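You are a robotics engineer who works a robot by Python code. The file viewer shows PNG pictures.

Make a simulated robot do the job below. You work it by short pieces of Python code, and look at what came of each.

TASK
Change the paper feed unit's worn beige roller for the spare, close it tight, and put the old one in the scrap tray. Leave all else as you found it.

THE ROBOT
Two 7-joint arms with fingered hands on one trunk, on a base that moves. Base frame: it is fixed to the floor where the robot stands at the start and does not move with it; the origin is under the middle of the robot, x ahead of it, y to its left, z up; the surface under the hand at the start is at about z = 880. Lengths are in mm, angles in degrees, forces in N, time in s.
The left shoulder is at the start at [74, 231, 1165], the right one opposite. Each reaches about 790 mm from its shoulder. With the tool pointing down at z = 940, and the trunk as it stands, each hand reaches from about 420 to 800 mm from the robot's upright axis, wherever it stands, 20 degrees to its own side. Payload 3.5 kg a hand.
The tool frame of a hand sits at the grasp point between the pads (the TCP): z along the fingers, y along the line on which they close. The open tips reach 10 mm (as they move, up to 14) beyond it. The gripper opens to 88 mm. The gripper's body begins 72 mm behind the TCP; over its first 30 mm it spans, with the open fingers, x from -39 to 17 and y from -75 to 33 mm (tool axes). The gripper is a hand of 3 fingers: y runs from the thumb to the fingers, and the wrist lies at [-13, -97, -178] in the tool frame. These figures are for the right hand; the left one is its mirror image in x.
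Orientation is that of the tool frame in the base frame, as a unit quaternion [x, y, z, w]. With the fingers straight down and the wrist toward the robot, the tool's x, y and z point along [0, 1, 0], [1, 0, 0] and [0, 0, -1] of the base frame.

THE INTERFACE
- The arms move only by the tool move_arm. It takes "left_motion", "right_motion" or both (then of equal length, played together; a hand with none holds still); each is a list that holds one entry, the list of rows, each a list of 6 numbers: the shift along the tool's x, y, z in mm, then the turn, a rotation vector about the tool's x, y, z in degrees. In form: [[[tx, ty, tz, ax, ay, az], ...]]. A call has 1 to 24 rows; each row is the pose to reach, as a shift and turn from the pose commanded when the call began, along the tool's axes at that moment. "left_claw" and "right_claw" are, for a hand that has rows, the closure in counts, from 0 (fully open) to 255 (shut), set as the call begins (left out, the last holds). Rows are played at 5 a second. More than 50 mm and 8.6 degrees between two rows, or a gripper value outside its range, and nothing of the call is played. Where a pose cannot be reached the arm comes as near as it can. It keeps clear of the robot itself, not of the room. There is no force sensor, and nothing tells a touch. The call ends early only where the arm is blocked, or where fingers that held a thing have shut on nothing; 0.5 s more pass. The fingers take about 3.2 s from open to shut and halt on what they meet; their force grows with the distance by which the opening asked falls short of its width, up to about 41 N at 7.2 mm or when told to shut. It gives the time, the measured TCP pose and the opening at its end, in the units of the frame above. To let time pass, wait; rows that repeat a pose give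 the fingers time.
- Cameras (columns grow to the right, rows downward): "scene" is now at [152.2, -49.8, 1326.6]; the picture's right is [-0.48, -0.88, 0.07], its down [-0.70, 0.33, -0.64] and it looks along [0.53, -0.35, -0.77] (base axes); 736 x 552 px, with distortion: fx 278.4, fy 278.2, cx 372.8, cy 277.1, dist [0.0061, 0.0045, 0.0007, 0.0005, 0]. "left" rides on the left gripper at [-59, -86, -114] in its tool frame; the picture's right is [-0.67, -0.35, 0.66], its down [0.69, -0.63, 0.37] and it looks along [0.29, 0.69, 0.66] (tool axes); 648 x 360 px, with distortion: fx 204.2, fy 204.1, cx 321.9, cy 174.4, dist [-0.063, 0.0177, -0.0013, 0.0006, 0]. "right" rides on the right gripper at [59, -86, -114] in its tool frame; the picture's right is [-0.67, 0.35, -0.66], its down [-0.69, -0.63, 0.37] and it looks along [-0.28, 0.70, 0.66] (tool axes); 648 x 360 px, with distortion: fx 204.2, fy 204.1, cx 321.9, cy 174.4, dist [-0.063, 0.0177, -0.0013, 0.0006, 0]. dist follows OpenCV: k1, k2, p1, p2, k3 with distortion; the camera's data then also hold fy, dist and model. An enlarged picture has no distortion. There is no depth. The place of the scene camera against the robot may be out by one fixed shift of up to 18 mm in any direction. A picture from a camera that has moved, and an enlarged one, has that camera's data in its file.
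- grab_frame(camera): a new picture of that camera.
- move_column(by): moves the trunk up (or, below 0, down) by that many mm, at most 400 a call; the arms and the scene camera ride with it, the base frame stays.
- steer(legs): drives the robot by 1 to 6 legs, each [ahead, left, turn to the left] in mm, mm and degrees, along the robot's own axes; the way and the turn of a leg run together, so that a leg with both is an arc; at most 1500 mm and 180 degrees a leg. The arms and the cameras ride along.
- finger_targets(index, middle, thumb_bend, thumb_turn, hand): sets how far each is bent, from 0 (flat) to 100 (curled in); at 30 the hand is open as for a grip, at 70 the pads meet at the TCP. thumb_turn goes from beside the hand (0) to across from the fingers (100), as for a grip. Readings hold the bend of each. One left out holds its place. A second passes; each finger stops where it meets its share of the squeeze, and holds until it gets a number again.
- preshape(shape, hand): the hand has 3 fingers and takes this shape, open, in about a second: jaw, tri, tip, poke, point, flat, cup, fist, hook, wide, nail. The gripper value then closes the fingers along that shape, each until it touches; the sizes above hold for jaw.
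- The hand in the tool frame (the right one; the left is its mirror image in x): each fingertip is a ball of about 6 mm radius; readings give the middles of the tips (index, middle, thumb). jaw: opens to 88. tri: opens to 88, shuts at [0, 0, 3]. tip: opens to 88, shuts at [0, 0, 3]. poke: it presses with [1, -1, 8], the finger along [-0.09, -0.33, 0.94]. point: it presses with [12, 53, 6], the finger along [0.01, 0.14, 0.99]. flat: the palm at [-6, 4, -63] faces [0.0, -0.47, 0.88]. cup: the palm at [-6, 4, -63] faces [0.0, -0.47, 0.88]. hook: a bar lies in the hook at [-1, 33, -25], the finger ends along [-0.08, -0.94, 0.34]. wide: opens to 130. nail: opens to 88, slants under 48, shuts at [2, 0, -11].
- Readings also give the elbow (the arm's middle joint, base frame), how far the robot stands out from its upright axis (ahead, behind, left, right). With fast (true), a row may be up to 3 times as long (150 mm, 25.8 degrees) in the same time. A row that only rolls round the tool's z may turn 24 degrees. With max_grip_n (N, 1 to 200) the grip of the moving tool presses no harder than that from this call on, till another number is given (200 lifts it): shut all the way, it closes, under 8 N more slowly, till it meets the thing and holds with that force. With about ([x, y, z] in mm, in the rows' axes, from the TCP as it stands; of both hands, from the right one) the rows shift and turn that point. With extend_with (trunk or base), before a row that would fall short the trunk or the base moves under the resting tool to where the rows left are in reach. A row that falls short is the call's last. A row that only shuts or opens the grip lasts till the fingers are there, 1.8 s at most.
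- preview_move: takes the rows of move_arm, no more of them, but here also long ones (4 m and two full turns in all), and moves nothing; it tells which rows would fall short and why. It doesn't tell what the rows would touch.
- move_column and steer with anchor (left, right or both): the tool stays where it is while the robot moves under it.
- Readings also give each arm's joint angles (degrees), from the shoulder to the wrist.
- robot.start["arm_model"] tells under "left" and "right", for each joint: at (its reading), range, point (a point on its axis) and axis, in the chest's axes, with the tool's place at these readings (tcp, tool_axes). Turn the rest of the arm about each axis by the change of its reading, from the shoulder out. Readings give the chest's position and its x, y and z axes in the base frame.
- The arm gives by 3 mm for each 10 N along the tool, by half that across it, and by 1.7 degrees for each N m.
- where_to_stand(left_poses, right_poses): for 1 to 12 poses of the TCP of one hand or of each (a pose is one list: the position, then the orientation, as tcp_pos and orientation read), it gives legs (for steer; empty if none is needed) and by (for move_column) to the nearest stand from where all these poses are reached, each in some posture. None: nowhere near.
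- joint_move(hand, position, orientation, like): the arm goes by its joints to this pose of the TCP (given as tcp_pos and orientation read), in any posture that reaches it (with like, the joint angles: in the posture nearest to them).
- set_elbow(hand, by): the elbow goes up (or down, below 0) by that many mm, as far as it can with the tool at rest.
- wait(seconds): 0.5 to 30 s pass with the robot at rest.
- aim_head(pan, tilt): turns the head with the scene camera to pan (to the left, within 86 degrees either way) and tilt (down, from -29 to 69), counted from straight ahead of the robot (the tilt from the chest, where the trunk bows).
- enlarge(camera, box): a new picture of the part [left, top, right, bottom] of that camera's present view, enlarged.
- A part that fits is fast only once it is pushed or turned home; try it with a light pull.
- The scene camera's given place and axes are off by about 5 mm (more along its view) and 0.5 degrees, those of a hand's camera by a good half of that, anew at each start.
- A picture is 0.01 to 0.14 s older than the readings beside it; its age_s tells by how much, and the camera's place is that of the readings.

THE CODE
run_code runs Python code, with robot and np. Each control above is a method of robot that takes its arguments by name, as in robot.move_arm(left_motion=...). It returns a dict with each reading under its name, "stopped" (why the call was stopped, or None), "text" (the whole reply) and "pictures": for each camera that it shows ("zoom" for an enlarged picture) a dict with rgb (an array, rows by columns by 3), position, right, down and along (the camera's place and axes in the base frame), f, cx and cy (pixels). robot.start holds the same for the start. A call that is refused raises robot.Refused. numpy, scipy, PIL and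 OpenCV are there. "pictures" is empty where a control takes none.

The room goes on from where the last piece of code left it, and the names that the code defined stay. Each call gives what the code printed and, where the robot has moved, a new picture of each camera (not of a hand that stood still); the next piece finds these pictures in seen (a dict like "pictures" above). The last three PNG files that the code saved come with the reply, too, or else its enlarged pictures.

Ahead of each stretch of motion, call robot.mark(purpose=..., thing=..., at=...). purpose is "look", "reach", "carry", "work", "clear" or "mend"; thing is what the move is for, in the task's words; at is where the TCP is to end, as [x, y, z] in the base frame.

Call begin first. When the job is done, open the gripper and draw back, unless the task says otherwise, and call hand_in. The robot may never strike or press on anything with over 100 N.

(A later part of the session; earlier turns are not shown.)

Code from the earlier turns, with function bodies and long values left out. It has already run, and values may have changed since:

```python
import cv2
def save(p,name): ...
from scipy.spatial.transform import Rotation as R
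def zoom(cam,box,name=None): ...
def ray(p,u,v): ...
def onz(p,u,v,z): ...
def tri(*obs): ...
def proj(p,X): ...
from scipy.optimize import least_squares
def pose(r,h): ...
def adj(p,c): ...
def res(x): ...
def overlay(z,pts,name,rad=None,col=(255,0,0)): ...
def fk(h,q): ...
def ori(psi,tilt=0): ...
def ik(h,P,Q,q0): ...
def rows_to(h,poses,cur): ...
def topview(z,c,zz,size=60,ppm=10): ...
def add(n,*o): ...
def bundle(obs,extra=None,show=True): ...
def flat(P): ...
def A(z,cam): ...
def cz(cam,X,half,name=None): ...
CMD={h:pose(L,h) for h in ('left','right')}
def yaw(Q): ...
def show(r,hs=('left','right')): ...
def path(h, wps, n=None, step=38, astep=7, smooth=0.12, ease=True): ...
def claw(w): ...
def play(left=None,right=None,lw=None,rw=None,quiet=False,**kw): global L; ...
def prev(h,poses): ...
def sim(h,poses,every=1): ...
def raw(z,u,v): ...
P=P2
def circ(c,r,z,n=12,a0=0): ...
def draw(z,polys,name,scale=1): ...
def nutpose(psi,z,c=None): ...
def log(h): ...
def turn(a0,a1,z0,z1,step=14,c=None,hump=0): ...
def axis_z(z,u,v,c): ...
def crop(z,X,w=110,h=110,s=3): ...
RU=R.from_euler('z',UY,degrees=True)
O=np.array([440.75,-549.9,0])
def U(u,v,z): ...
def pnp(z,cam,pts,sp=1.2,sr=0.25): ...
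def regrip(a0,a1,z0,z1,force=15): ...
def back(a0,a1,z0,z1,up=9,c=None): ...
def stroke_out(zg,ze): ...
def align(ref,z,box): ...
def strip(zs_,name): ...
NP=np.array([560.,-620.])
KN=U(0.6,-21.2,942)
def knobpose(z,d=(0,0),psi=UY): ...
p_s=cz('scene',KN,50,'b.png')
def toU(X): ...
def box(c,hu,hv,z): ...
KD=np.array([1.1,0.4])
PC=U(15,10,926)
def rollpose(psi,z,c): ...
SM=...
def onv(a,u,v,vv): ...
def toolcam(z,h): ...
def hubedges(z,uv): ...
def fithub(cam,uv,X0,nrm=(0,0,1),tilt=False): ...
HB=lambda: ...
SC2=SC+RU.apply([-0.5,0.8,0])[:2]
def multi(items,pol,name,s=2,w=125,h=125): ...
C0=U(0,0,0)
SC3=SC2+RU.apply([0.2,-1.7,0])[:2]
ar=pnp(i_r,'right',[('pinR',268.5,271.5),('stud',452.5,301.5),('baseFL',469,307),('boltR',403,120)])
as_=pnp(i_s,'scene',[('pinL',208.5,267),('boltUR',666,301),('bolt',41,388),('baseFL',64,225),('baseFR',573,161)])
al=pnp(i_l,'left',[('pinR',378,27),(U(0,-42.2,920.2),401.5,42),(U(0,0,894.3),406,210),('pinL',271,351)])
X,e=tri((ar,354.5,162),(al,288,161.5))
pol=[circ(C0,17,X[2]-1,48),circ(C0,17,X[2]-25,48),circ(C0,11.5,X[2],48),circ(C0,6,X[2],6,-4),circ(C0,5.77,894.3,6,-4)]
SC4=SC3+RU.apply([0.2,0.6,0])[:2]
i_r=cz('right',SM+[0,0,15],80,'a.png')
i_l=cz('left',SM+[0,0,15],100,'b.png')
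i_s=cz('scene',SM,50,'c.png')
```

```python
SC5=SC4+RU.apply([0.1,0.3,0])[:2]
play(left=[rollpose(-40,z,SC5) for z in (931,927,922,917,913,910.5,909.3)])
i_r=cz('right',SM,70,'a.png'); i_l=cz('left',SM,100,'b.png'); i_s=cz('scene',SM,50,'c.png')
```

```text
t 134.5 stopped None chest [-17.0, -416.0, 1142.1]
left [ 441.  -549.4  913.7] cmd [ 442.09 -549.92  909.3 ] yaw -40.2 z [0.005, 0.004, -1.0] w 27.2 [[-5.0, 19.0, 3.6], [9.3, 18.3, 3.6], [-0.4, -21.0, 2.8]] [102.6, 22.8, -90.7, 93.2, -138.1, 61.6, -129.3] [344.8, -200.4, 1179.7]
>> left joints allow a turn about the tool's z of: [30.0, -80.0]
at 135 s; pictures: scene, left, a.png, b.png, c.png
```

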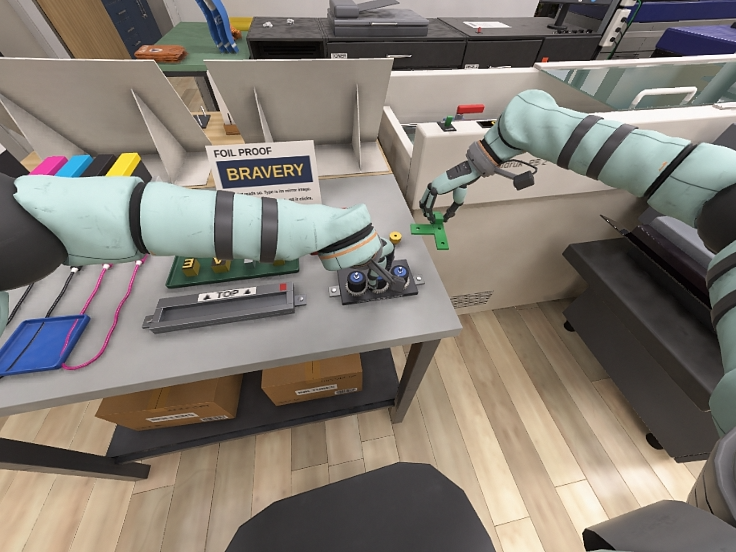

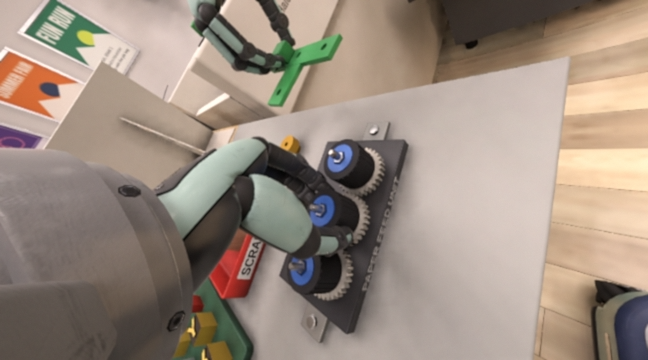

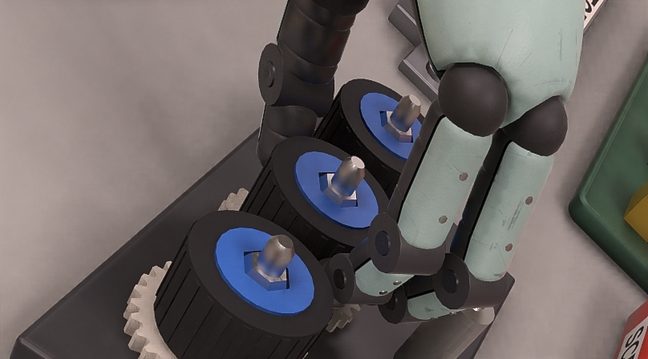

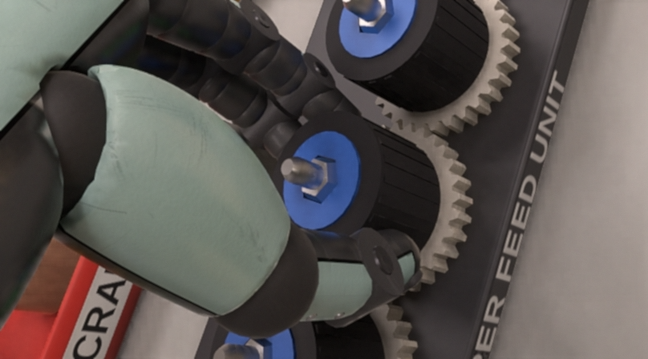

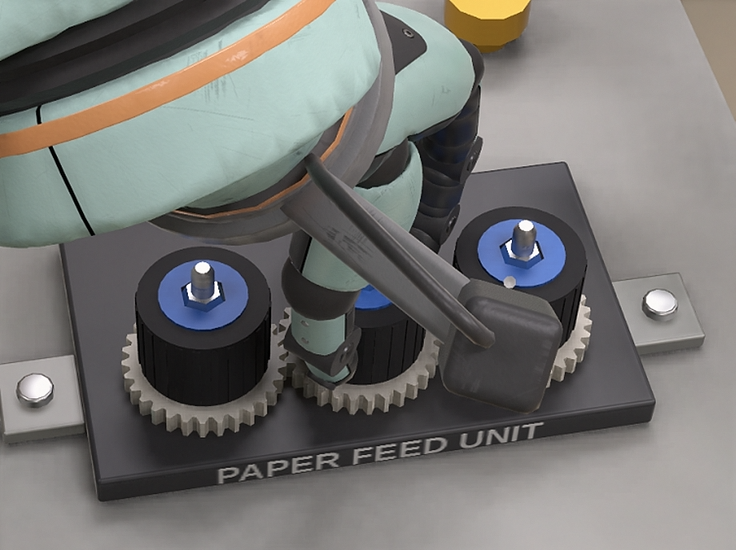

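```python
LW=(np.array([470,-255,1085.]),ori(-30))
robot.mark(purpose='clear',thing='spare roller',at=list(LW[0]))
play(left=[rollpose(-40,911,SC5)],lw=42,quiet=True)
pl=path('left',[rollpose(-40,975,SC5),([450,-470,1030],ori(-34)),LW],step=36)
play(left=[rollpose(-40,z,SC5) for z in (916,928,946)],quiet=True)
pl=path('left',[rollpose(-40,975,SC5+[0,10]),([450,-460,1025],ori(-34)),LW],n=12)
pr=path('right',[(np.array([465,-625,978.]),ori(20)),knobpose(970,KD,psi=-1),knobpose(956,KD)],n=16)
pr=[CMD['right']]*2+pr; pl=pl+[pl[-1]]*(len(pr)-len(pl))
r=robot.preview_move(left_motion=[rows_to('left',pl,CMD['left'])],right_motion=[rows_to('right',pr,CMD['right'])]); print(r['text'])
if 'short' not in r['text']:
    robot.mark(purpose='carry',thing='top plate of the paper feed unit',at=list(knobpose(939,KD)[0]))
    play(left=pl,right=pr)
    q_r=cz('right',PC+[0,0,10],100,'a.png'); q_s=cz('scene',KN,50,'b.png'); q_l=cz('left',PC+[0,0,8],75,'c.png')
```

```text
every row is in reach
left fingertips at the last pose, as now bent (base frame): [[489.0, -272.0, 1084.0], [497.0, -260.0, 1084.0], [444.0, -240.0, 1085.0]]
right fingertips at the last pose, as now bent (base frame): [[454.0, -564.0, 955.0], [453.0, -578.0, 955.0], [428.0, -567.0, 956.0]]
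t 141.1 stopped None chest [-17.1, -413.5, 1141.9]
left [ 469.7 -252.9 1086.7] cmd [ 470. -255. 1085.] yaw -29.9 z [0.001, -0.002, -1.0] w 41.0 [[-4.4, 27.0, 3.5], [9.0, 26.9, 2.6], [0.2, -28.4, 1.9]] [108.7, 78.7, -82.3, 115.7, -108.3, 66.7, -161.8] [220.3, 40.1, 1263.6]
right [ 441.  -568.4  959. ] cmd [ 440.44 -566.7   956.  ] yaw -3.9 z [0.007, -0.002, -1.0] w 14.6 [[3.8, 12.0, 3.2], [-10.1, 12.0, 3.3], [0.4, -12.8, 2.6]] [94.6, 66.4, -84.8, 127.9, 80.7, -90.7, 120.6] [263.5, -842.9, 1204.8]
>> left joints allow a turn about the tool's z of: [0.0, -360.0]
>> right joints allow a turn about the tool's z of: [40.0, -150.0]
at 141 s; pictures: scene, right, left, a.png, b.png, c.png
```

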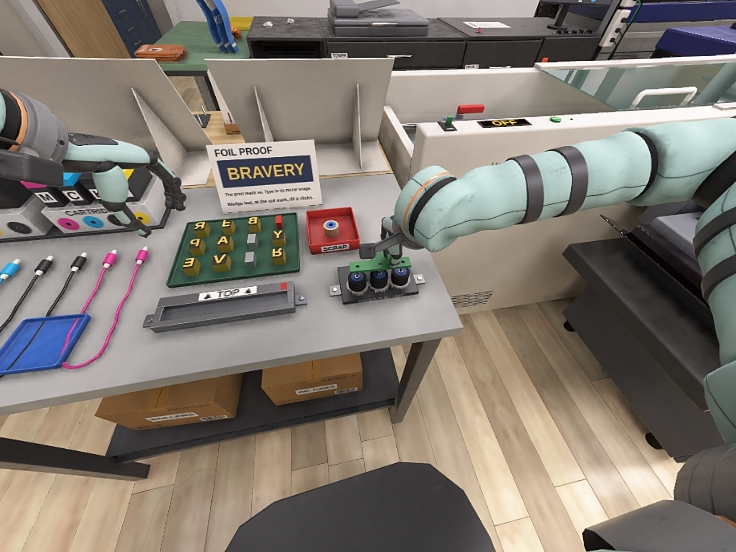

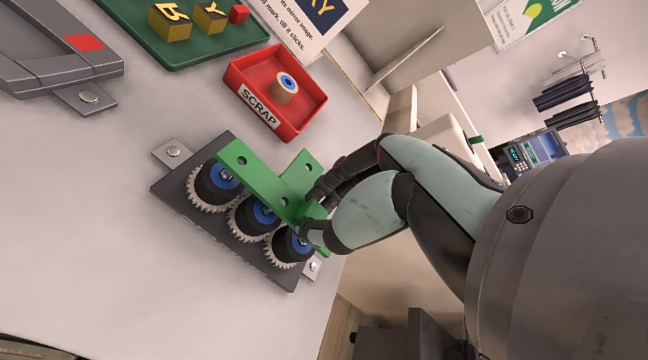

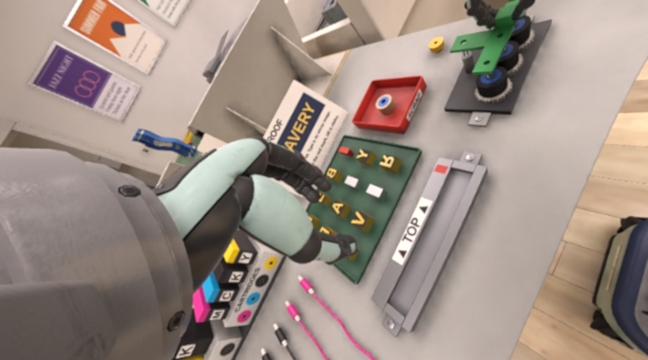

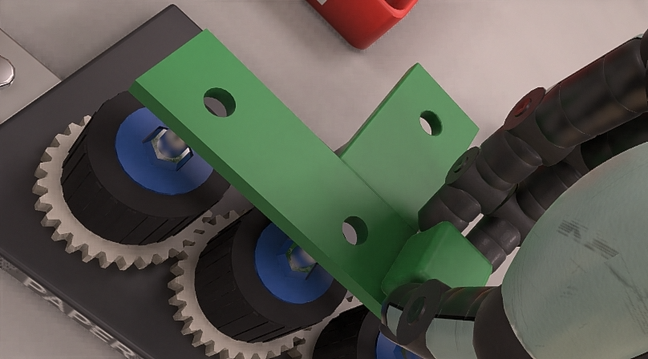

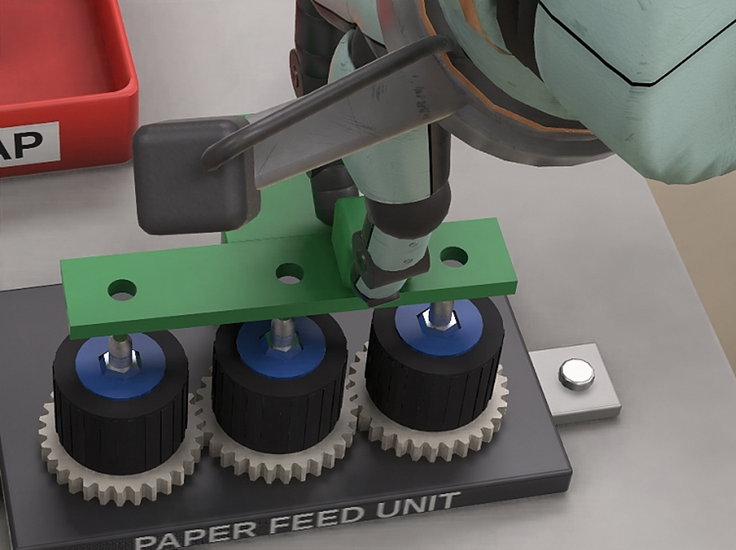

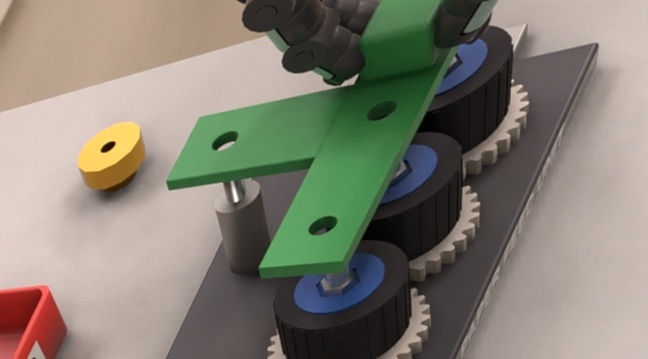

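```python
PL={'hL':(0,42.2),'hM':(0,0),'hR':(0,-42.2),'hS':(44.3,0),'FL':(12.2,56.05),'NL':(-9.85,56.2),'FR':(12.2,-56.1),'NR':(-9.85,-56.1),'TL':(58.1,14),'TR':(58.1,-14)}
def fitplate(items):
    def f(x):
        out=[]
        for a,pts in items:
            X=np.array([O+RU.apply(x[:3]+R.from_rotvec(np.radians(x[3:])).apply(np.r_[PL[k],0])) for k,u,v in pts])
            out.append((proj(a,X)-[(u,v) for k,u,v in pts]).ravel())
        return np.concatenate(out)
    s=least_squares(f,[0,0,940,0,0,0],loss='soft_l1'); print('plate',s.x,'res',s.fun.round(1))
    for k in ('hL','hM','hR','hS'): print(k,s.x[:3]+R.from_rotvec(np.radians(s.x[3:])).apply(np.r_[PL[k],0])-np.r_[PL[k],0])
    return s.x
HL,HM,HR=U(0,42.2,920.2),U(0,0,920.2),U(0,-42.2,920.2)
print(align(p_s,q_s,(530,330,640,440)),align(p_s,q_s,(20,440,200,520)))
d=align(p_s,q_s,(530,330,640,440))
as_=pnp(q_s,'scene',[(k,u+d[0],v+d[1]) for k,u,v in [('pinL',120.5,338),('pinM',284,317),('pinR',442.5,297),('stud',249.5,187),('boltUR',576.5,373),('baseFR',483,233),('plateFL',59,320)]])
ar=pnp(q_r,'right',[(HL,165.5,149),(HM,294.5,259.5),('baseFL',174,4),('bolt',1,71)])
al=pnp(q_l,'left',[(HL,339.5,282.5),(U(44.3,0,922.4),238,194),('baseNR',597,43),(HM,399,172)])
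xp=fitplate([(as_,[('hL',122,289),('hM',289.5,272.5),('hR',454,256.5),('FL',61,261),('NL',70,327),('FR',497,218),('NR',517,281)]),
 (ar,[('hL',219.5,102),('hM',355.5,230),('hS',430.5,123),('FL',207,29),('NL',137,79),('TL',419,62),('TR',480,128)]),
 (al,[('hL',322.5,225.5),('hM',382,111),('hS',225,141),('FL',260,268),('NL',346,261),('TL',167,181),('TR',201,116)])])
```

```text
[ 0.23 -1.43] [-0.37 -1.32]
  pnp [ 0.15 -0.1  -0.77 -0.01 -0.01 -0.  ] res [-0.7 -0.5 -0.2  0.5  0.6  0.2  0.3 -0.2  0.7 -0.4 -0.9  0.3  0.1  0. ]
  pnp [ 3.03 -0.37 -2.07 -0.1  -0.35 -0.29] res [ 2.2  0.5  0.  -1.2  1.2  1.5 -3.1 -0.6]
  pnp [-2.05  1.1   1.01  0.03  0.39 -0.03] res [ 2.6 -0.7  1.2 -0.3  2.4 -0.6 -6.4  1.8]
plate [  2.04  -1.03 944.93   0.01  -1.07  -1.75] res [-0.4  0.4 -0.4  0.3 -1.   0.  -0.6 -2.9 -0.2 -1.5 -2.3 -1.9 -1.2 -0.6
 -0.3  2.1 -5.  -0.4 -2.1  0.   1.5  2.6  0.9  3.3 -2.2  0.8 -2.6  1.3
  2.   0.1  1.   0.3  0.1 -2.1  0.2 -1.4 -2.4  0.  -1.  -2.2 -1.3 -2.1]
hL [  3.33  -1.05 944.95]
hM [  2.04  -1.03 944.93]
hR [  0.75  -1.01 944.91]
hS [  2.01  -2.39 945.76]
at 141 s; pictures: none, as the robot has not moved
```

```python
from scipy.ndimage import map_coordinates
def edge_snap(a,Xs,Ts,chan,rng=5,minq=6,sign=0):
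    uv=proj(a,Xs); t=proj(a,Xs+Ts*0.2)-uv; t/=np.linalg.norm(t,axis=1)[:,None]; n=np.c_[t[:,1],-t[:,0]]
    s=np.arange(-rng,rng+0.01,0.25); H,W=chan.shape; keep=[];pts=[]
    for i in range(len(uv)):
        if not(rng<uv[i,0]<W-rng and rng<uv[i,1]<H-rng): continue
        pr=map_coordinates(chan,[uv[i,1]+s*n[i,1],uv[i,0]+s*n[i,0]],order=1); g=np.gradient(pr,0.25); g=np.abs(g) if sign==0 else g*sign
        g=np.convolve(g,np.ones(5)/5,'same'); j=g.argmax()
        if g[j]>minq and 2<j<len(s)-3: keep.append(i); pts.append(uv[i]+s[j]*n[i])
    return Xs[keep],np.array(pts).reshape(-1,2),n[keep]
def ring(c,r,n=48):
    t=np.linspace(0,2*np.pi,n,endpoint=False); return c+r*np.c_[np.cos(t),np.sin(t),0*t],np.c_[-np.sin(t),np.cos(t),0*t]
def seg(p,q,n): 
    s=np.linspace(0.08,0.92,n)[:,None]; d=(q-p)/np.linalg.norm(q-p); return p+s*(q-p),np.tile(d,(n,1))
def fixcam(a0,a):
    im=cv2.GaussianBlur(a['rgb'].astype(float),(0,0),0.6); blue=im[...,2]-im[...,0]
    green=cv2.dilate(((im[...,1]-im[...,0]>15)&(im[...,1]-im[...,2]>12)).astype(np.uint8),np.ones((7,7),np.uint8))
    for it in range(3):
        E=[edge_snap(a,*ring(c,11.45),blue,rng=5-it) for c in (HL,HM,HR)]
        X,uv,n=[np.concatenate(v) for v in zip(*E)]
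        k=green[uv[:,1].round().astype(int),uv[:,0].round().astype(int)]==0; X,uv,n=X[k],uv[k],n[k]
        s=least_squares(lambda c: np.r_[((proj(adj(a0,c),X)-uv)*n).sum(1)/1.0,c[:3]/1.5,c[3:]/0.25],np.zeros(6),loss='soft_l1',f_scale=1.5); a=adj(a0,s.x)
    print('cam',s.x,len(X),np.abs(s.fun[:-6]).mean()); return a
ar=fixcam(A(q_r,'right'),ar); al=fixcam(A(q_l,'left'),al); as2=fixcam(A(q_s,'scene'),as_)
def platepol(x):
    T=lambda p: O+RU.apply(x[:3]+R.from_rotvec(np.radians(x[3:])).apply(p))
    out=[T(np.array([[*p,0] for p in (PL['FL'],PL['NL'],PL['NR'],PL['FR'],(12.2,-14),PL['TR'],PL['TL'],(12.2,14))]))]
    for k,r in (('hL',3.5),('hM',3.5),('hR',3.5),('hS',3.8)): out.append(T(ring(np.r_[PL[k],0],r,24)[0]))
    return out
ptsS=[('hL',122,289),('hM',289.5,272.5),('hR',454,256.5),('FL',61,260),('NL',70,326),('FR',497,217),('NR',517,281)]
ptsR=[('hL',219.5,102),('hM',355.5,230),('hS',430.5,123),('FL',207,29),('NL',137,79),('TL',419,62),('TR',480,128)]
ptsL=[('hL',322.5,225.5),('hM',382,111),('hS',225,141),('FL',260,268),('NL',346,261),('TL',167,181),('TR',201,116)]
xp=fitplate([(as2,ptsS),(ar,ptsR),(al,ptsL)])
pol=platepol(xp)+[ring(c,11.45)[0] for c in (HL,HM,HR)]+[ring(U(44.3,0,922.4),7)[0],ring(U(44.3,0,888.1),7)[0],np.array([P[k] for k in ('baseFL','baseFR','baseNR','baseNL')])]
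draw(ar,pol,'a.png',2); draw(al,pol,'b.png',2); draw(as2,pol,'c.png',1.7)
```

```text
cam [ 0.91  0.4   0.65 -0.   -0.02  0.03] 61 0.4196911931767475
cam [ 1.23  0.49  0.93  0.02  0.19 -0.13] 76 0.5582414613533122
cam [-0.15 -1.51 -0.13 -0.14  0.04  0.05] 103 0.5534933806144021
plate [  1.35  -1.1  945.74  -0.     0.16  -1.79] res [-0.3  1.1  0.2  0.8  0.2  0.3 -0.7 -0.5 -0.3 -0.1 -1.1 -0.2  0.3 -0.9
 -0.3  0.7 -1.1  1.  -0.2  0.2  0.3 -0.  -1.3  0.8 -1.6  0.5 -0.9  1.7
 -0.2 -0.5 -0.2 -1.3 -1.3 -1.1 -2.4 -1.2 -4.8 -0.8 -2.5 -0.5 -2.4 -0.7]
hL [  2.67  -1.12 945.74]
hM [  1.35  -1.1  945.74]
hR [  0.03  -1.08 945.74]
hS [  1.32  -2.49 945.61]
at 141 s; pictures: a.png, b.png, c.png
```

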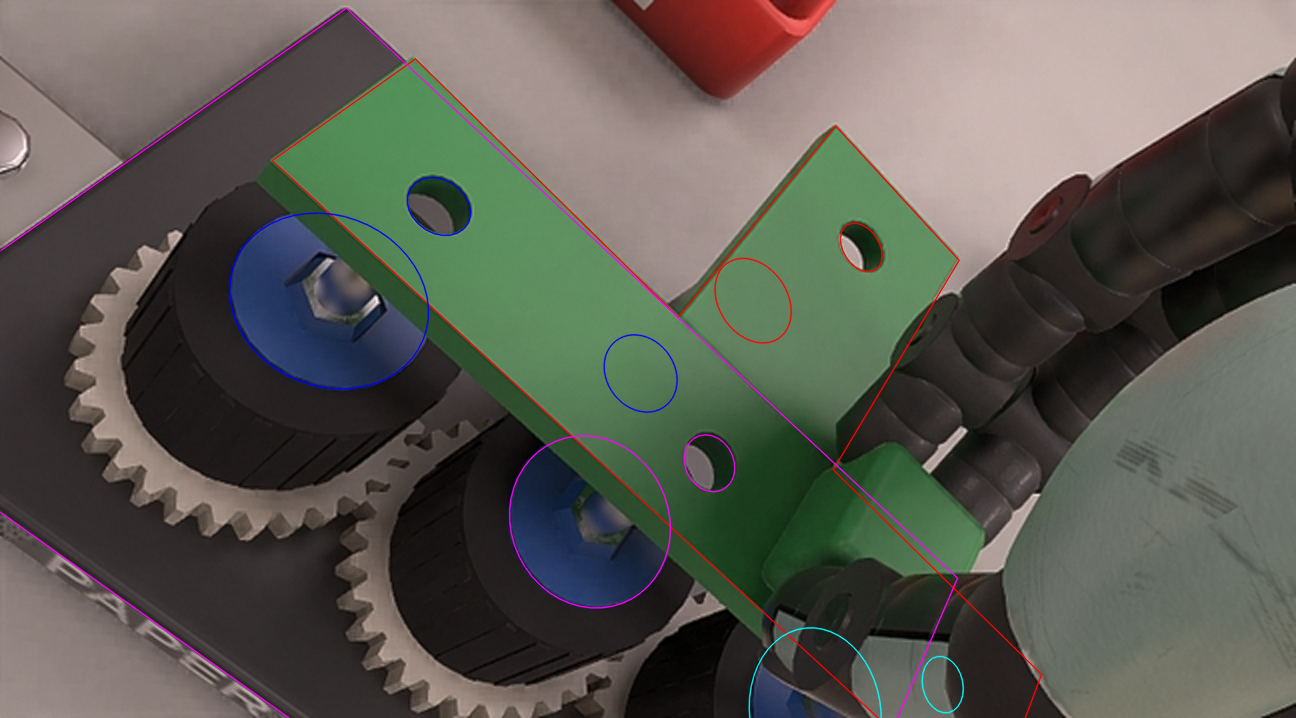

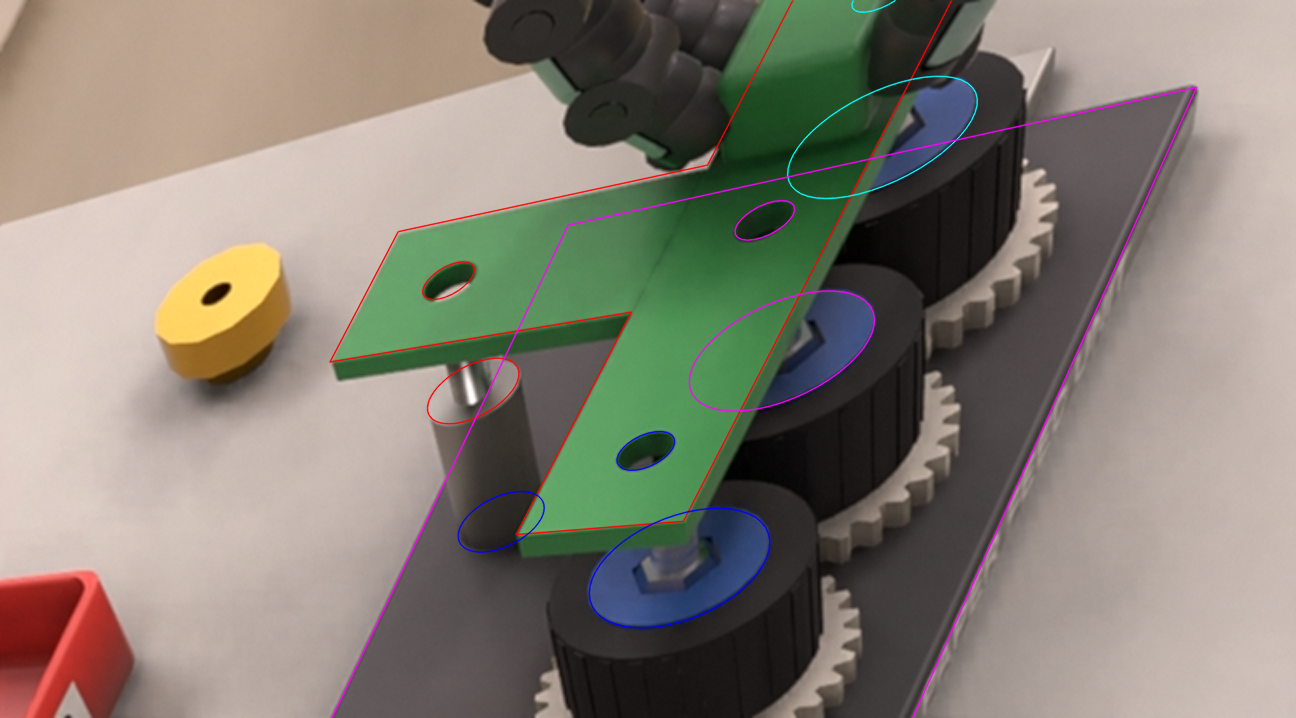

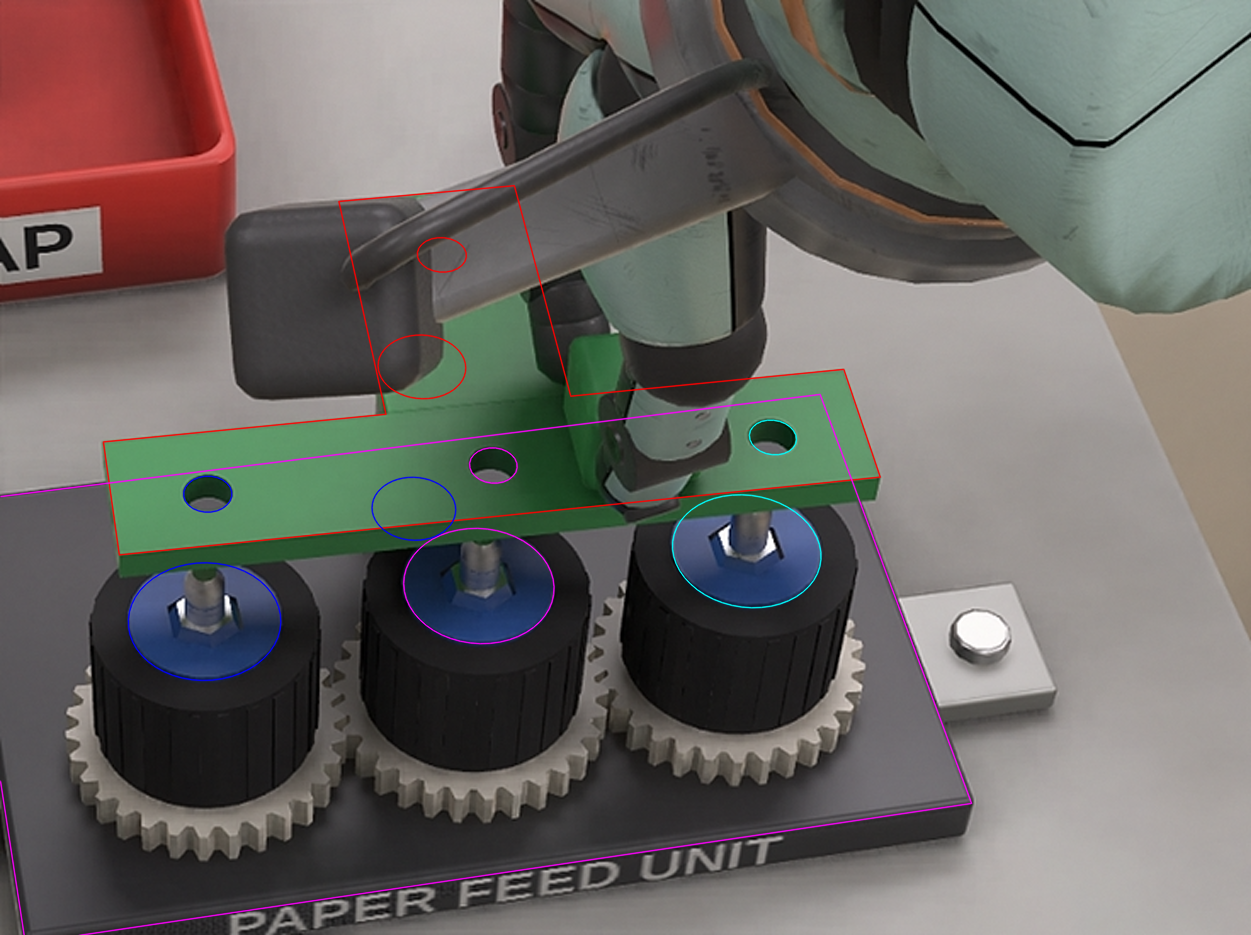

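```python
def corrected(xp,dz,gain=1.0):
    p,Q=CMD['right']; c=O+RU.apply(xp[:3]); Rz=R.from_euler('z',-xp[5]*gain,degrees=True)
    return (c+Rz.apply(p-c)-gain*RU.apply([xp[0],xp[1],0])+[0,0,dz],Rz*Q)
def autoplate(x0):
    cams=[]
    for cam,c,h in (('right',PC+[0,0,5],100),('scene',KN,50),('left',PC+[0,0,5],75)):
        a=A(cz(cam,c,h),cam); b=a
        # coarse start: shift so that the left hub's blue blob matches
        im=a['rgb'].astype(float); blue=((im[...,2]-im[...,0])>35).astype(np.float32); m=np.zeros_like(blue)
        for hc in (HL,HM,HR): cv2.fillPoly(m,[proj(a,ring(hc,11.45)[0]).round().astype(np.int32)],1)
        for dzz in (0,-2,-4): cv2.fillPoly(m,[proj(a,platepol(x0)[0]+[0,0,dzz]).round().astype(np.int32)],0)
        cc=cv2.matchTemplate(np.pad(blue,25),m,cv2.TM_CCORR); j,i=np.unravel_index(cc.argmax(),cc.shape); d=np.array([i-25,j-25])
        Xh=np.array([HL,HM,HR]); tgt=proj(a,Xh)+d
        s=least_squares(lambda c: np.r_[(proj(adj(a,c),Xh)-tgt).ravel(),c[:3]/1.5,c[3:]/0.25],np.zeros(6))
        cams.append(fixcam(a,adj(a,s.x)))
    x=np.array(x0,float)
    loc=[seg(np.r_[p,0],np.r_[q,0],n) for p,q,n in ((PL['FL'],(12.2,14),10),(PL['TL'],PL['TR'],8),(PL['TR'],(12.2,-14),8),((12.2,-35),PL['FR'],6),(PL['FR'],PL['NR'],6))]
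    hl=[ring(np.r_[PL[k],0],r,16) for k,r in (('hL',3.5),('hM',3.5),('hR',3.5),('hS',3.8))]
    for it in range(4):
        Rm=RU*R.from_rotvec(np.radians(x[3:])); t=O+RU.apply(x[:3]); data=[]
        for a in cams:
            im=cv2.GaussianBlur(a['rgb'].astype(float),(0,0),0.6)
            for group,ch in ((loc,im[...,1]-im[...,0]),(hl,2*im[...,1]-im[...,0]-0.5*im[...,2])):
                Xl,Tl=[np.concatenate(v) for v in zip(*group)]
                X,uv,n=edge_snap(a,t+Rm.apply(Xl),Rm.apply(Tl),ch,rng=[7,5,4,3][it],minq=5)
                if len(X): data.append((a,Rm.inv().apply(X-t),uv,n))
        f=lambda x: np.concatenate([((proj(a,O+RU.apply(x[:3]+R.from_rotvec(np.radians(x[3:])).apply(X)))-uv)*n).sum(1) for a,X,uv,n in data])
        s=least_squares(f,x,loss='cauchy',f_scale=[3,2,1,1][it]); x=s.x
    print('plate',x,len(s.fun),np.median(np.abs(s.fun)))
    pol=platepol(x)+[ring(c,11.45)[0] for c in (HL,HM,HR)]
    for a,nm in zip(cams,'abc'): draw(a,pol,nm+'.png',1.5)
    return x
tp=corrected(xp,-6)
play(right=path('right',[tp],n=3))
xp2=autoplate([0,0,939.7,0,0,0])
```

```text
t 142.0 stopped None chest [-17.1, -413.5, 1141.9]
right [ 440.9 -566.9  951.9] cmd [ 439.66 -565.55  950.  ] yaw -2.4 z [0.004, -0.004, -1.0] w 14.6 [[3.8, 12.0, 3.2], [-10.1, 12.0, 3.3], [-0.9, -12.8, 2.3]] [93.5, 66.2, -84.8, 128.0, 79.0, -89.5, 119.2] [265.0, -843.9, 1196.3]
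>> right joints allow a turn about the tool's z of: [40.0, -150.0]
cam [ 1.25  0.08 -0.86 -0.   -0.03 -0.04] 36 0.3065937591643043
cam [ 0.04 -0.25 -0.99  0.02  0.01  0.15] 69 0.31078270235291855
cam [ 1.59 -0.63  0.17 -0.1   0.07 -0.04] 45 0.26614829361787073
plate [ -0.99  -0.08 939.33   0.3    0.29   1.82] 223 0.49235486881885
at 142 s; pictures: scene, right, a.png, b.png, c.png
```

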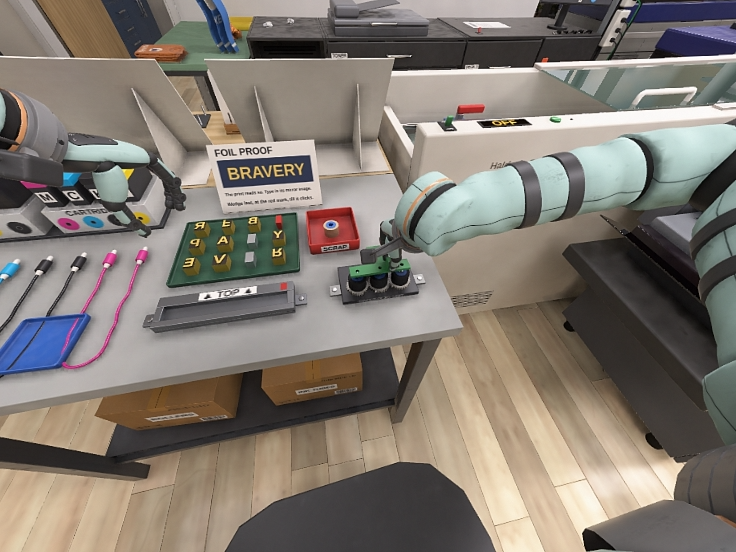

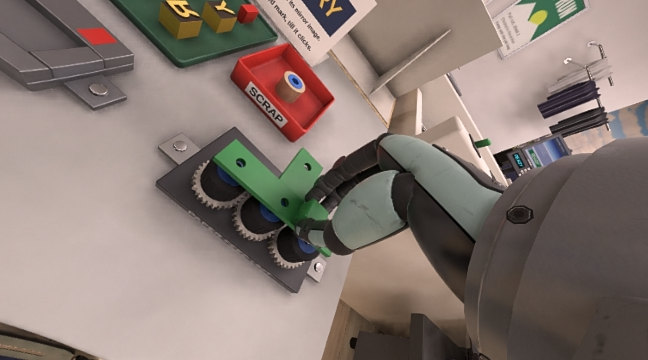

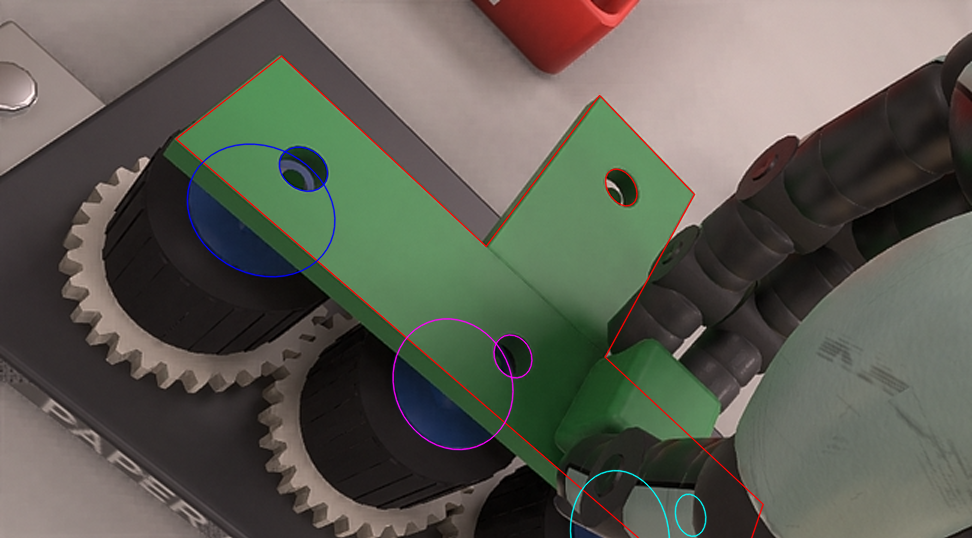

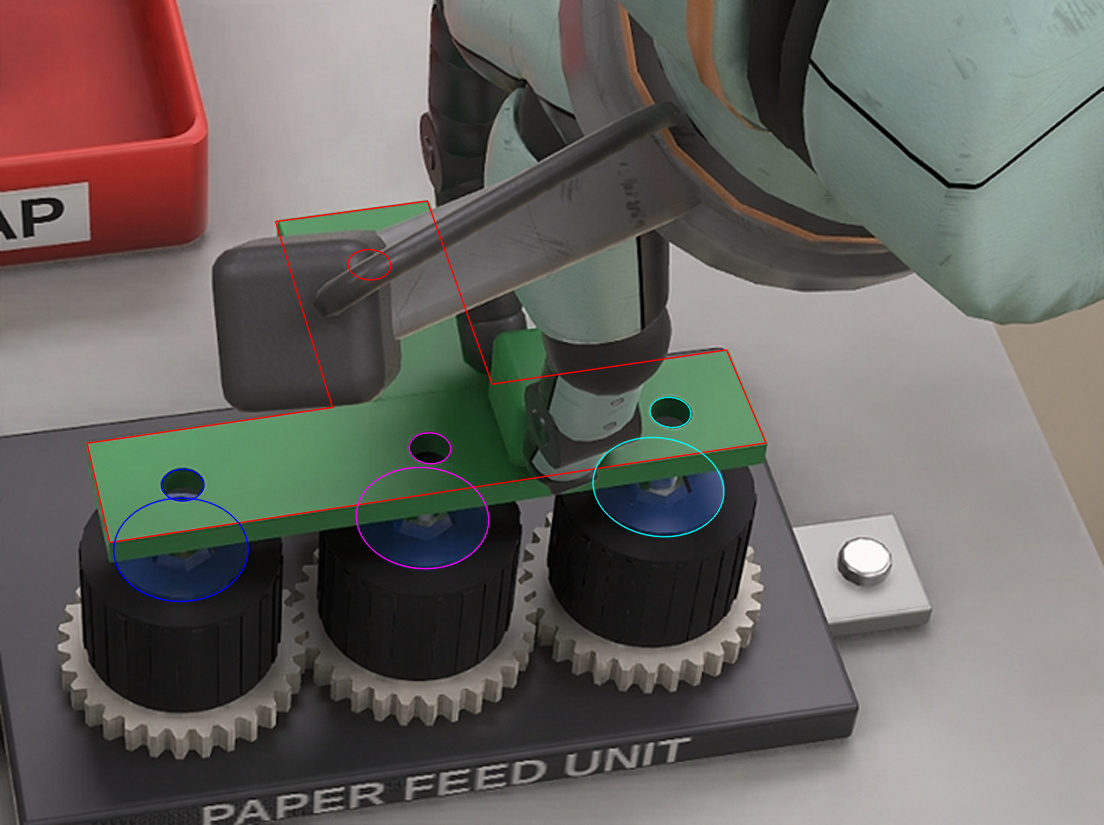

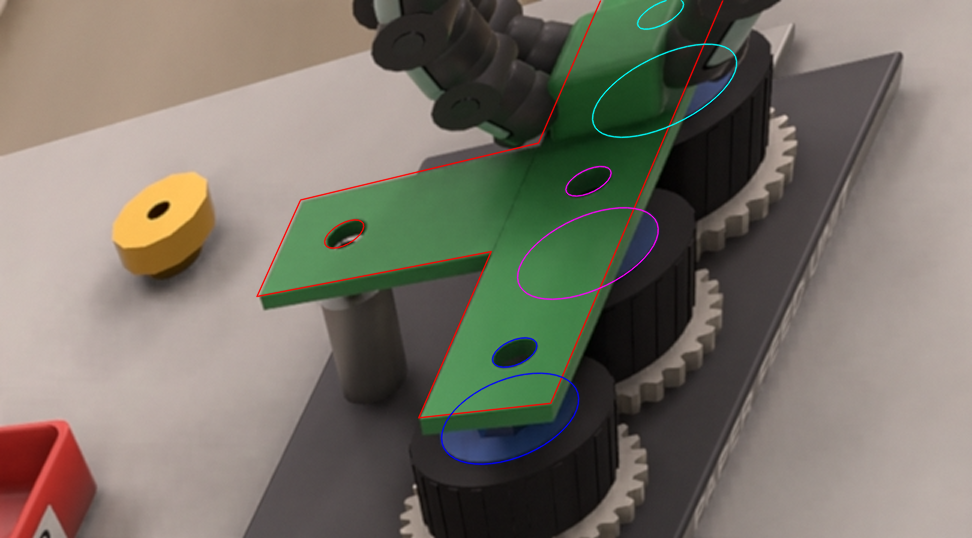

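```python
robot.mark(purpose='work',thing='top plate of the paper feed unit',at=list(knobpose(937,KD)[0]))
p,Q=CMD['right']; c=U(1,-21.2,0); Rz=R.from_euler('z',-1.2,degrees=True)
p1=c+Rz.apply(p-c)+RU.apply([0.3,0,0]); Q1=Rz*Q
play(right=[(p1+[0,0,-0.7],Q1),(p1+[0,0,-2.2],Q1),(p1+[0,0,-3.8],Q1)])
xp3=autoplate([0,0,935.5,0,0,0])
```

```text
t 142.8 stopped None chest [-17.1, -413.5, 1141.9]
right [ 441.4 -566.3  948.9] cmd [ 440.07 -565.55  946.2 ] yaw -3.4 z [0.001, -0.004, -1.0] w 14.6 [[3.8, 12.0, 3.2], [-10.1, 12.0, 3.3], [-0.9, -12.8, 2.3]] [93.3, 65.5, -85.1, 127.5, 78.9, -90.2, 120.5] [267.0, -843.6, 1195.0]
>> right joints allow a turn about the tool's z of: [40.0, -150.0]
cam [ 1.63  0.45 -1.06  0.01  0.09 -0.11] 33 0.23984009824708902
cam [ 0.01 -0.13 -1.2   0.03  0.01  0.15] 61 0.3257021167261293
cam [ 1.86 -0.84  0.01 -0.13  0.02 -0.06] 40 0.3431799582373592
plate [  0.42   0.09 935.54   0.28   0.27   0.92] 232 0.4333051375077846
at 143 s; pictures: scene, right, a.png, b.png, c.png
```

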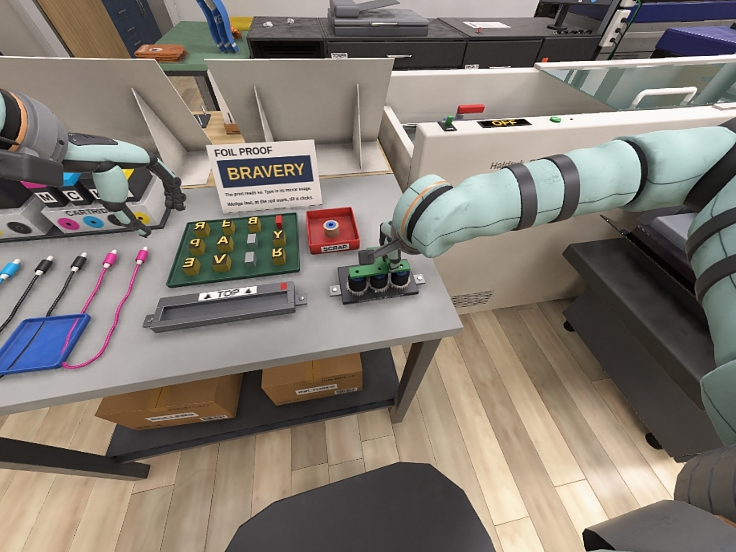

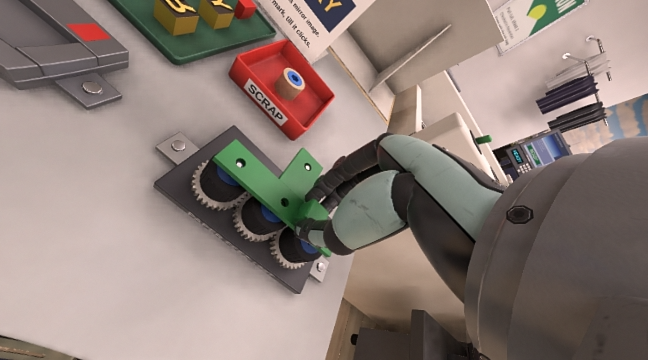

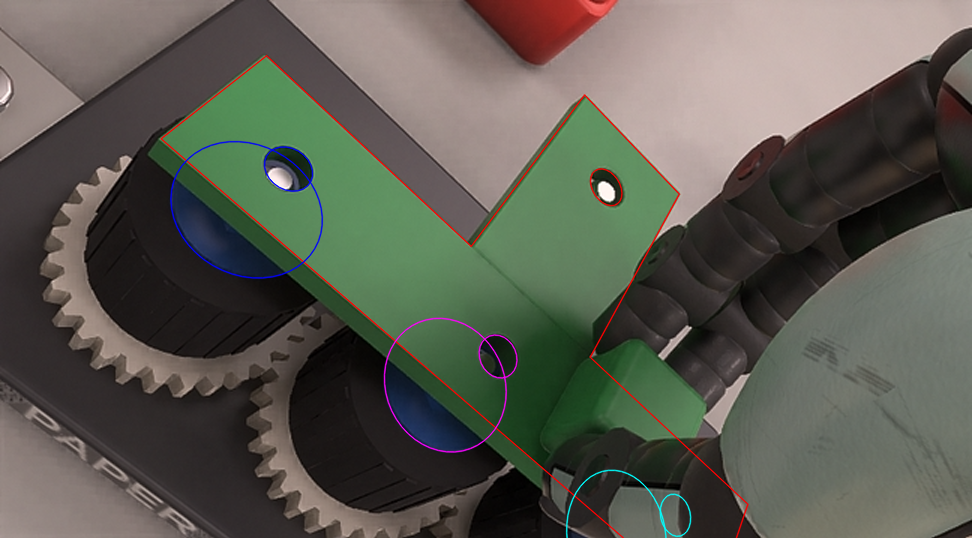

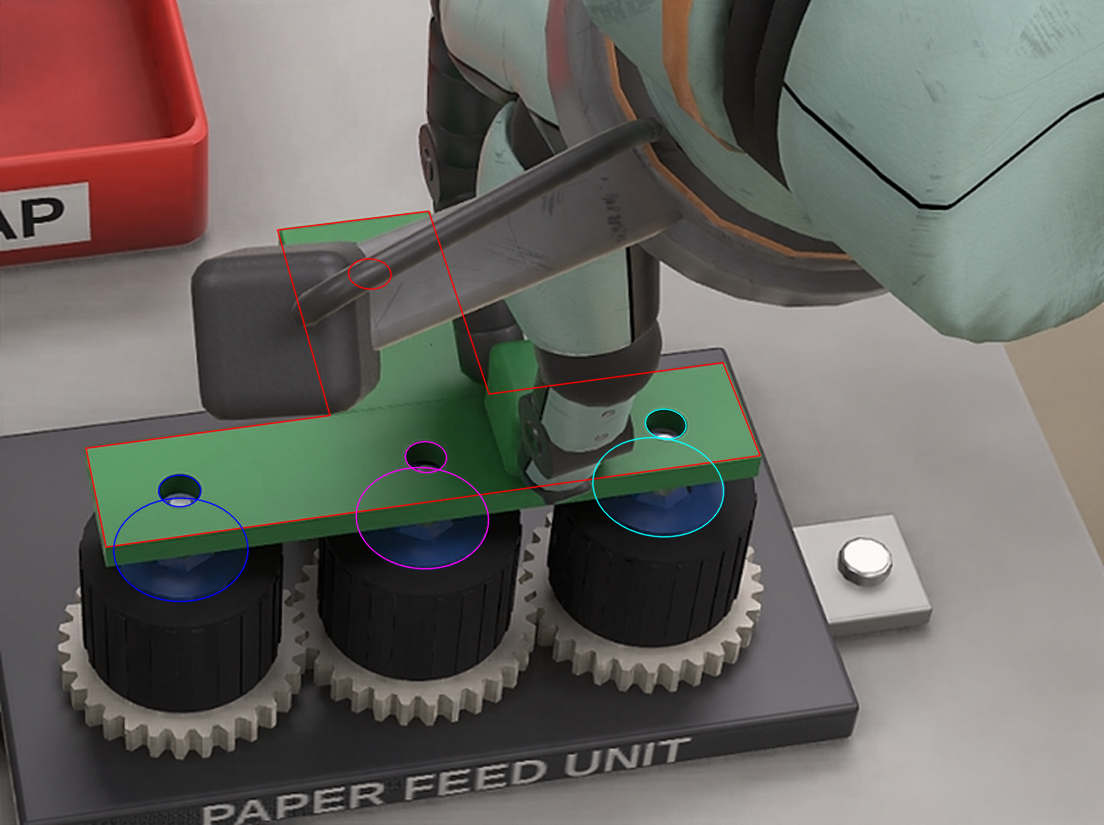

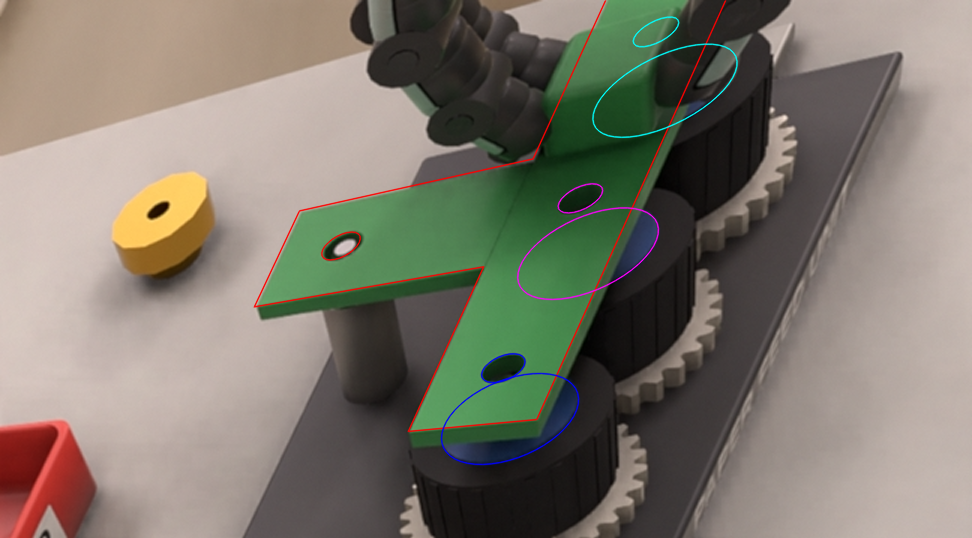

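```python
p,Q=CMD['right']; Rz=R.from_euler('z',-0.5,degrees=True)
p1=c+Rz.apply(p-c)+RU.apply([-0.35,0,0]); Q1=Rz*Q
play(right=[(p1+[0,0,-dz],Q1) for dz in (0.8,2.3,4,6,8,9.8)])
q_r=cz('right',PC,100,'a.png'); q_s=cz('scene',KN,50,'b.png'); q_l=cz('left',PC,75,'c.png')
```

```text
t 144.3 stopped None chest [-17.6, -413.3, 1142.0]
right [ 441.5 -567.3  938.2] cmd [ 439.77 -565.53  936.4 ] yaw -3.9 z [0.001, -0.004, -1.0] w 14.7 [[4.1, 12.3, 2.3], [-10.1, 12.0, 3.3], [-0.9, -12.8, 2.3]] [92.2, 64.9, -85.6, 127.2, 77.4, -90.1, 121.4] [267.9, -843.0, 1190.0]
>> right joints allow a turn about the tool's z of: [40.0, -150.0]
at 144 s; pictures: scene, right, a.png, b.png, c.png
```

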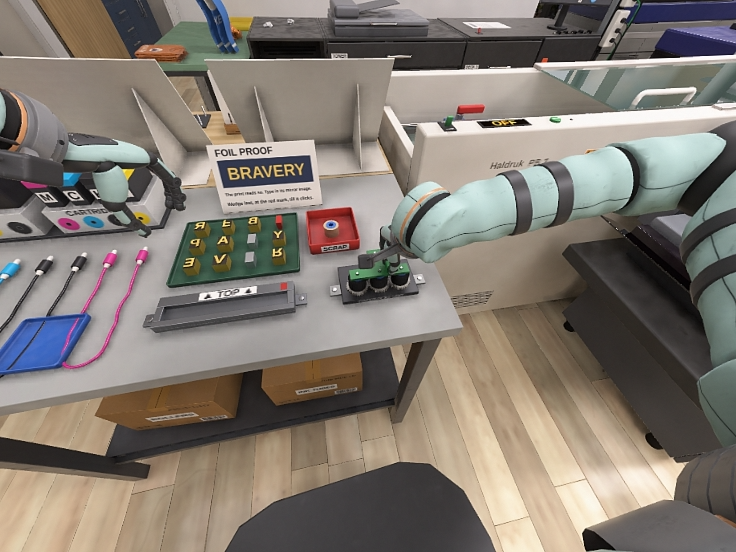

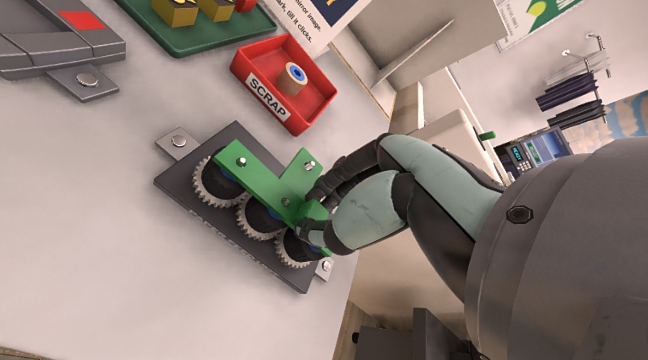

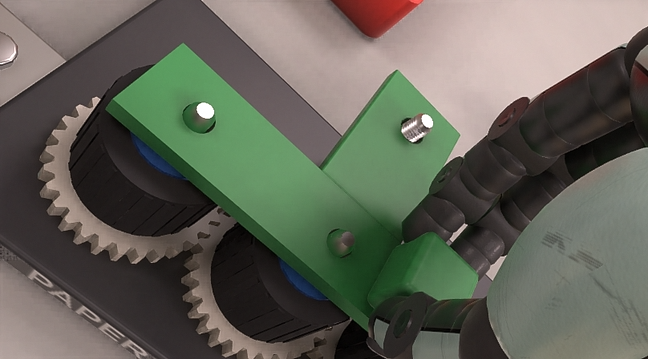

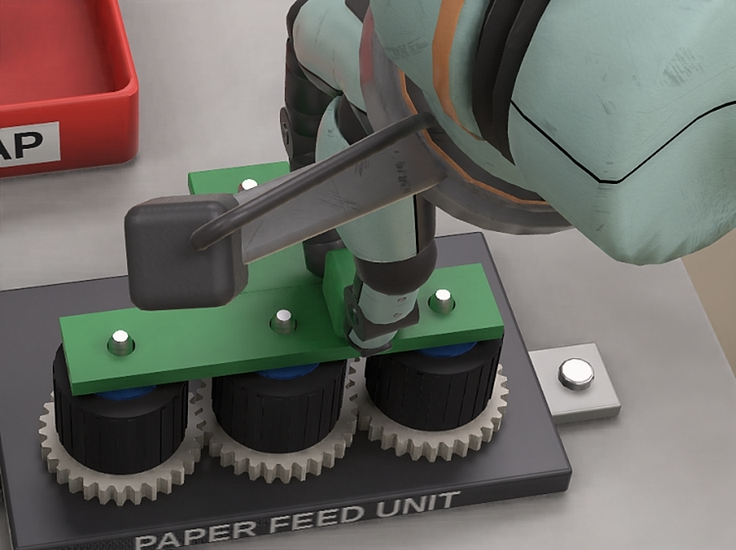

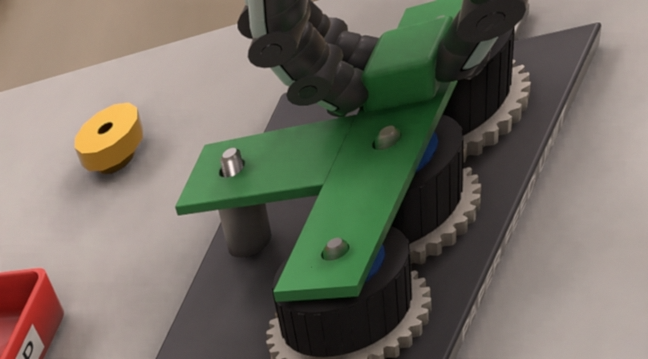

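```python
robot.mark(purpose='clear',thing='top plate of the paper feed unit',at=list(knobpose(965,KD)[0]))
p,Q=CMD['right']
play(right=[(p+[0,0,0.8],Q)],rw=38,quiet=True)
NP2=NP+[-0.3,-1.0]
robot.mark(purpose='reach',thing='thumb nut of the paper feed unit',at=list(nutpose(90,896.6,NP2)[0]))
p,Q=CMD['right']; CMD['right']=(p+[0,0,22],Q)
pr=[(p+[0,0,7],Q),(p+[0,0,22],Q)]+path('right',[(np.array([460,-578,978.]),ori(12)),(np.array([545,-614,960.]),ori(68)),nutpose(86,925,NP2),nutpose(90,913,NP2)],astep=7.3)
CMD['right']=(p,Q)
play(right=pr+[nutpose(90,z,NP2) for z in (905,899,896.6)])
m_r=cz('right',np.r_[NP,899],70,'a.png'); m_s=cz('scene',np.r_[NP,895],30,'b.png'); un_s=cz('scene',U(15,0,920),50,'c.png')
```

```text
t 150.4 stopped None chest [-16.3, -414.7, 1141.8]
right [ 560.3 -622.7  898.5] cmd [ 558.5 -621.3  896.6] yaw 89.8 z [0.002, 0.004, -1.0] w 37.8 [[5.3, 25.1, 2.6], [-10.6, 23.5, 3.3], [0.3, -26.7, 2.4]] [77.0, 50.8, -64.8, 59.1, 144.4, -85.4, -49.6] [292.7, -804.4, 1107.1]
>> right joints allow a turn about the tool's z of: [200.0, -30.0]
at 150 s; pictures: scene, right, a.png, b.png, c.png
```

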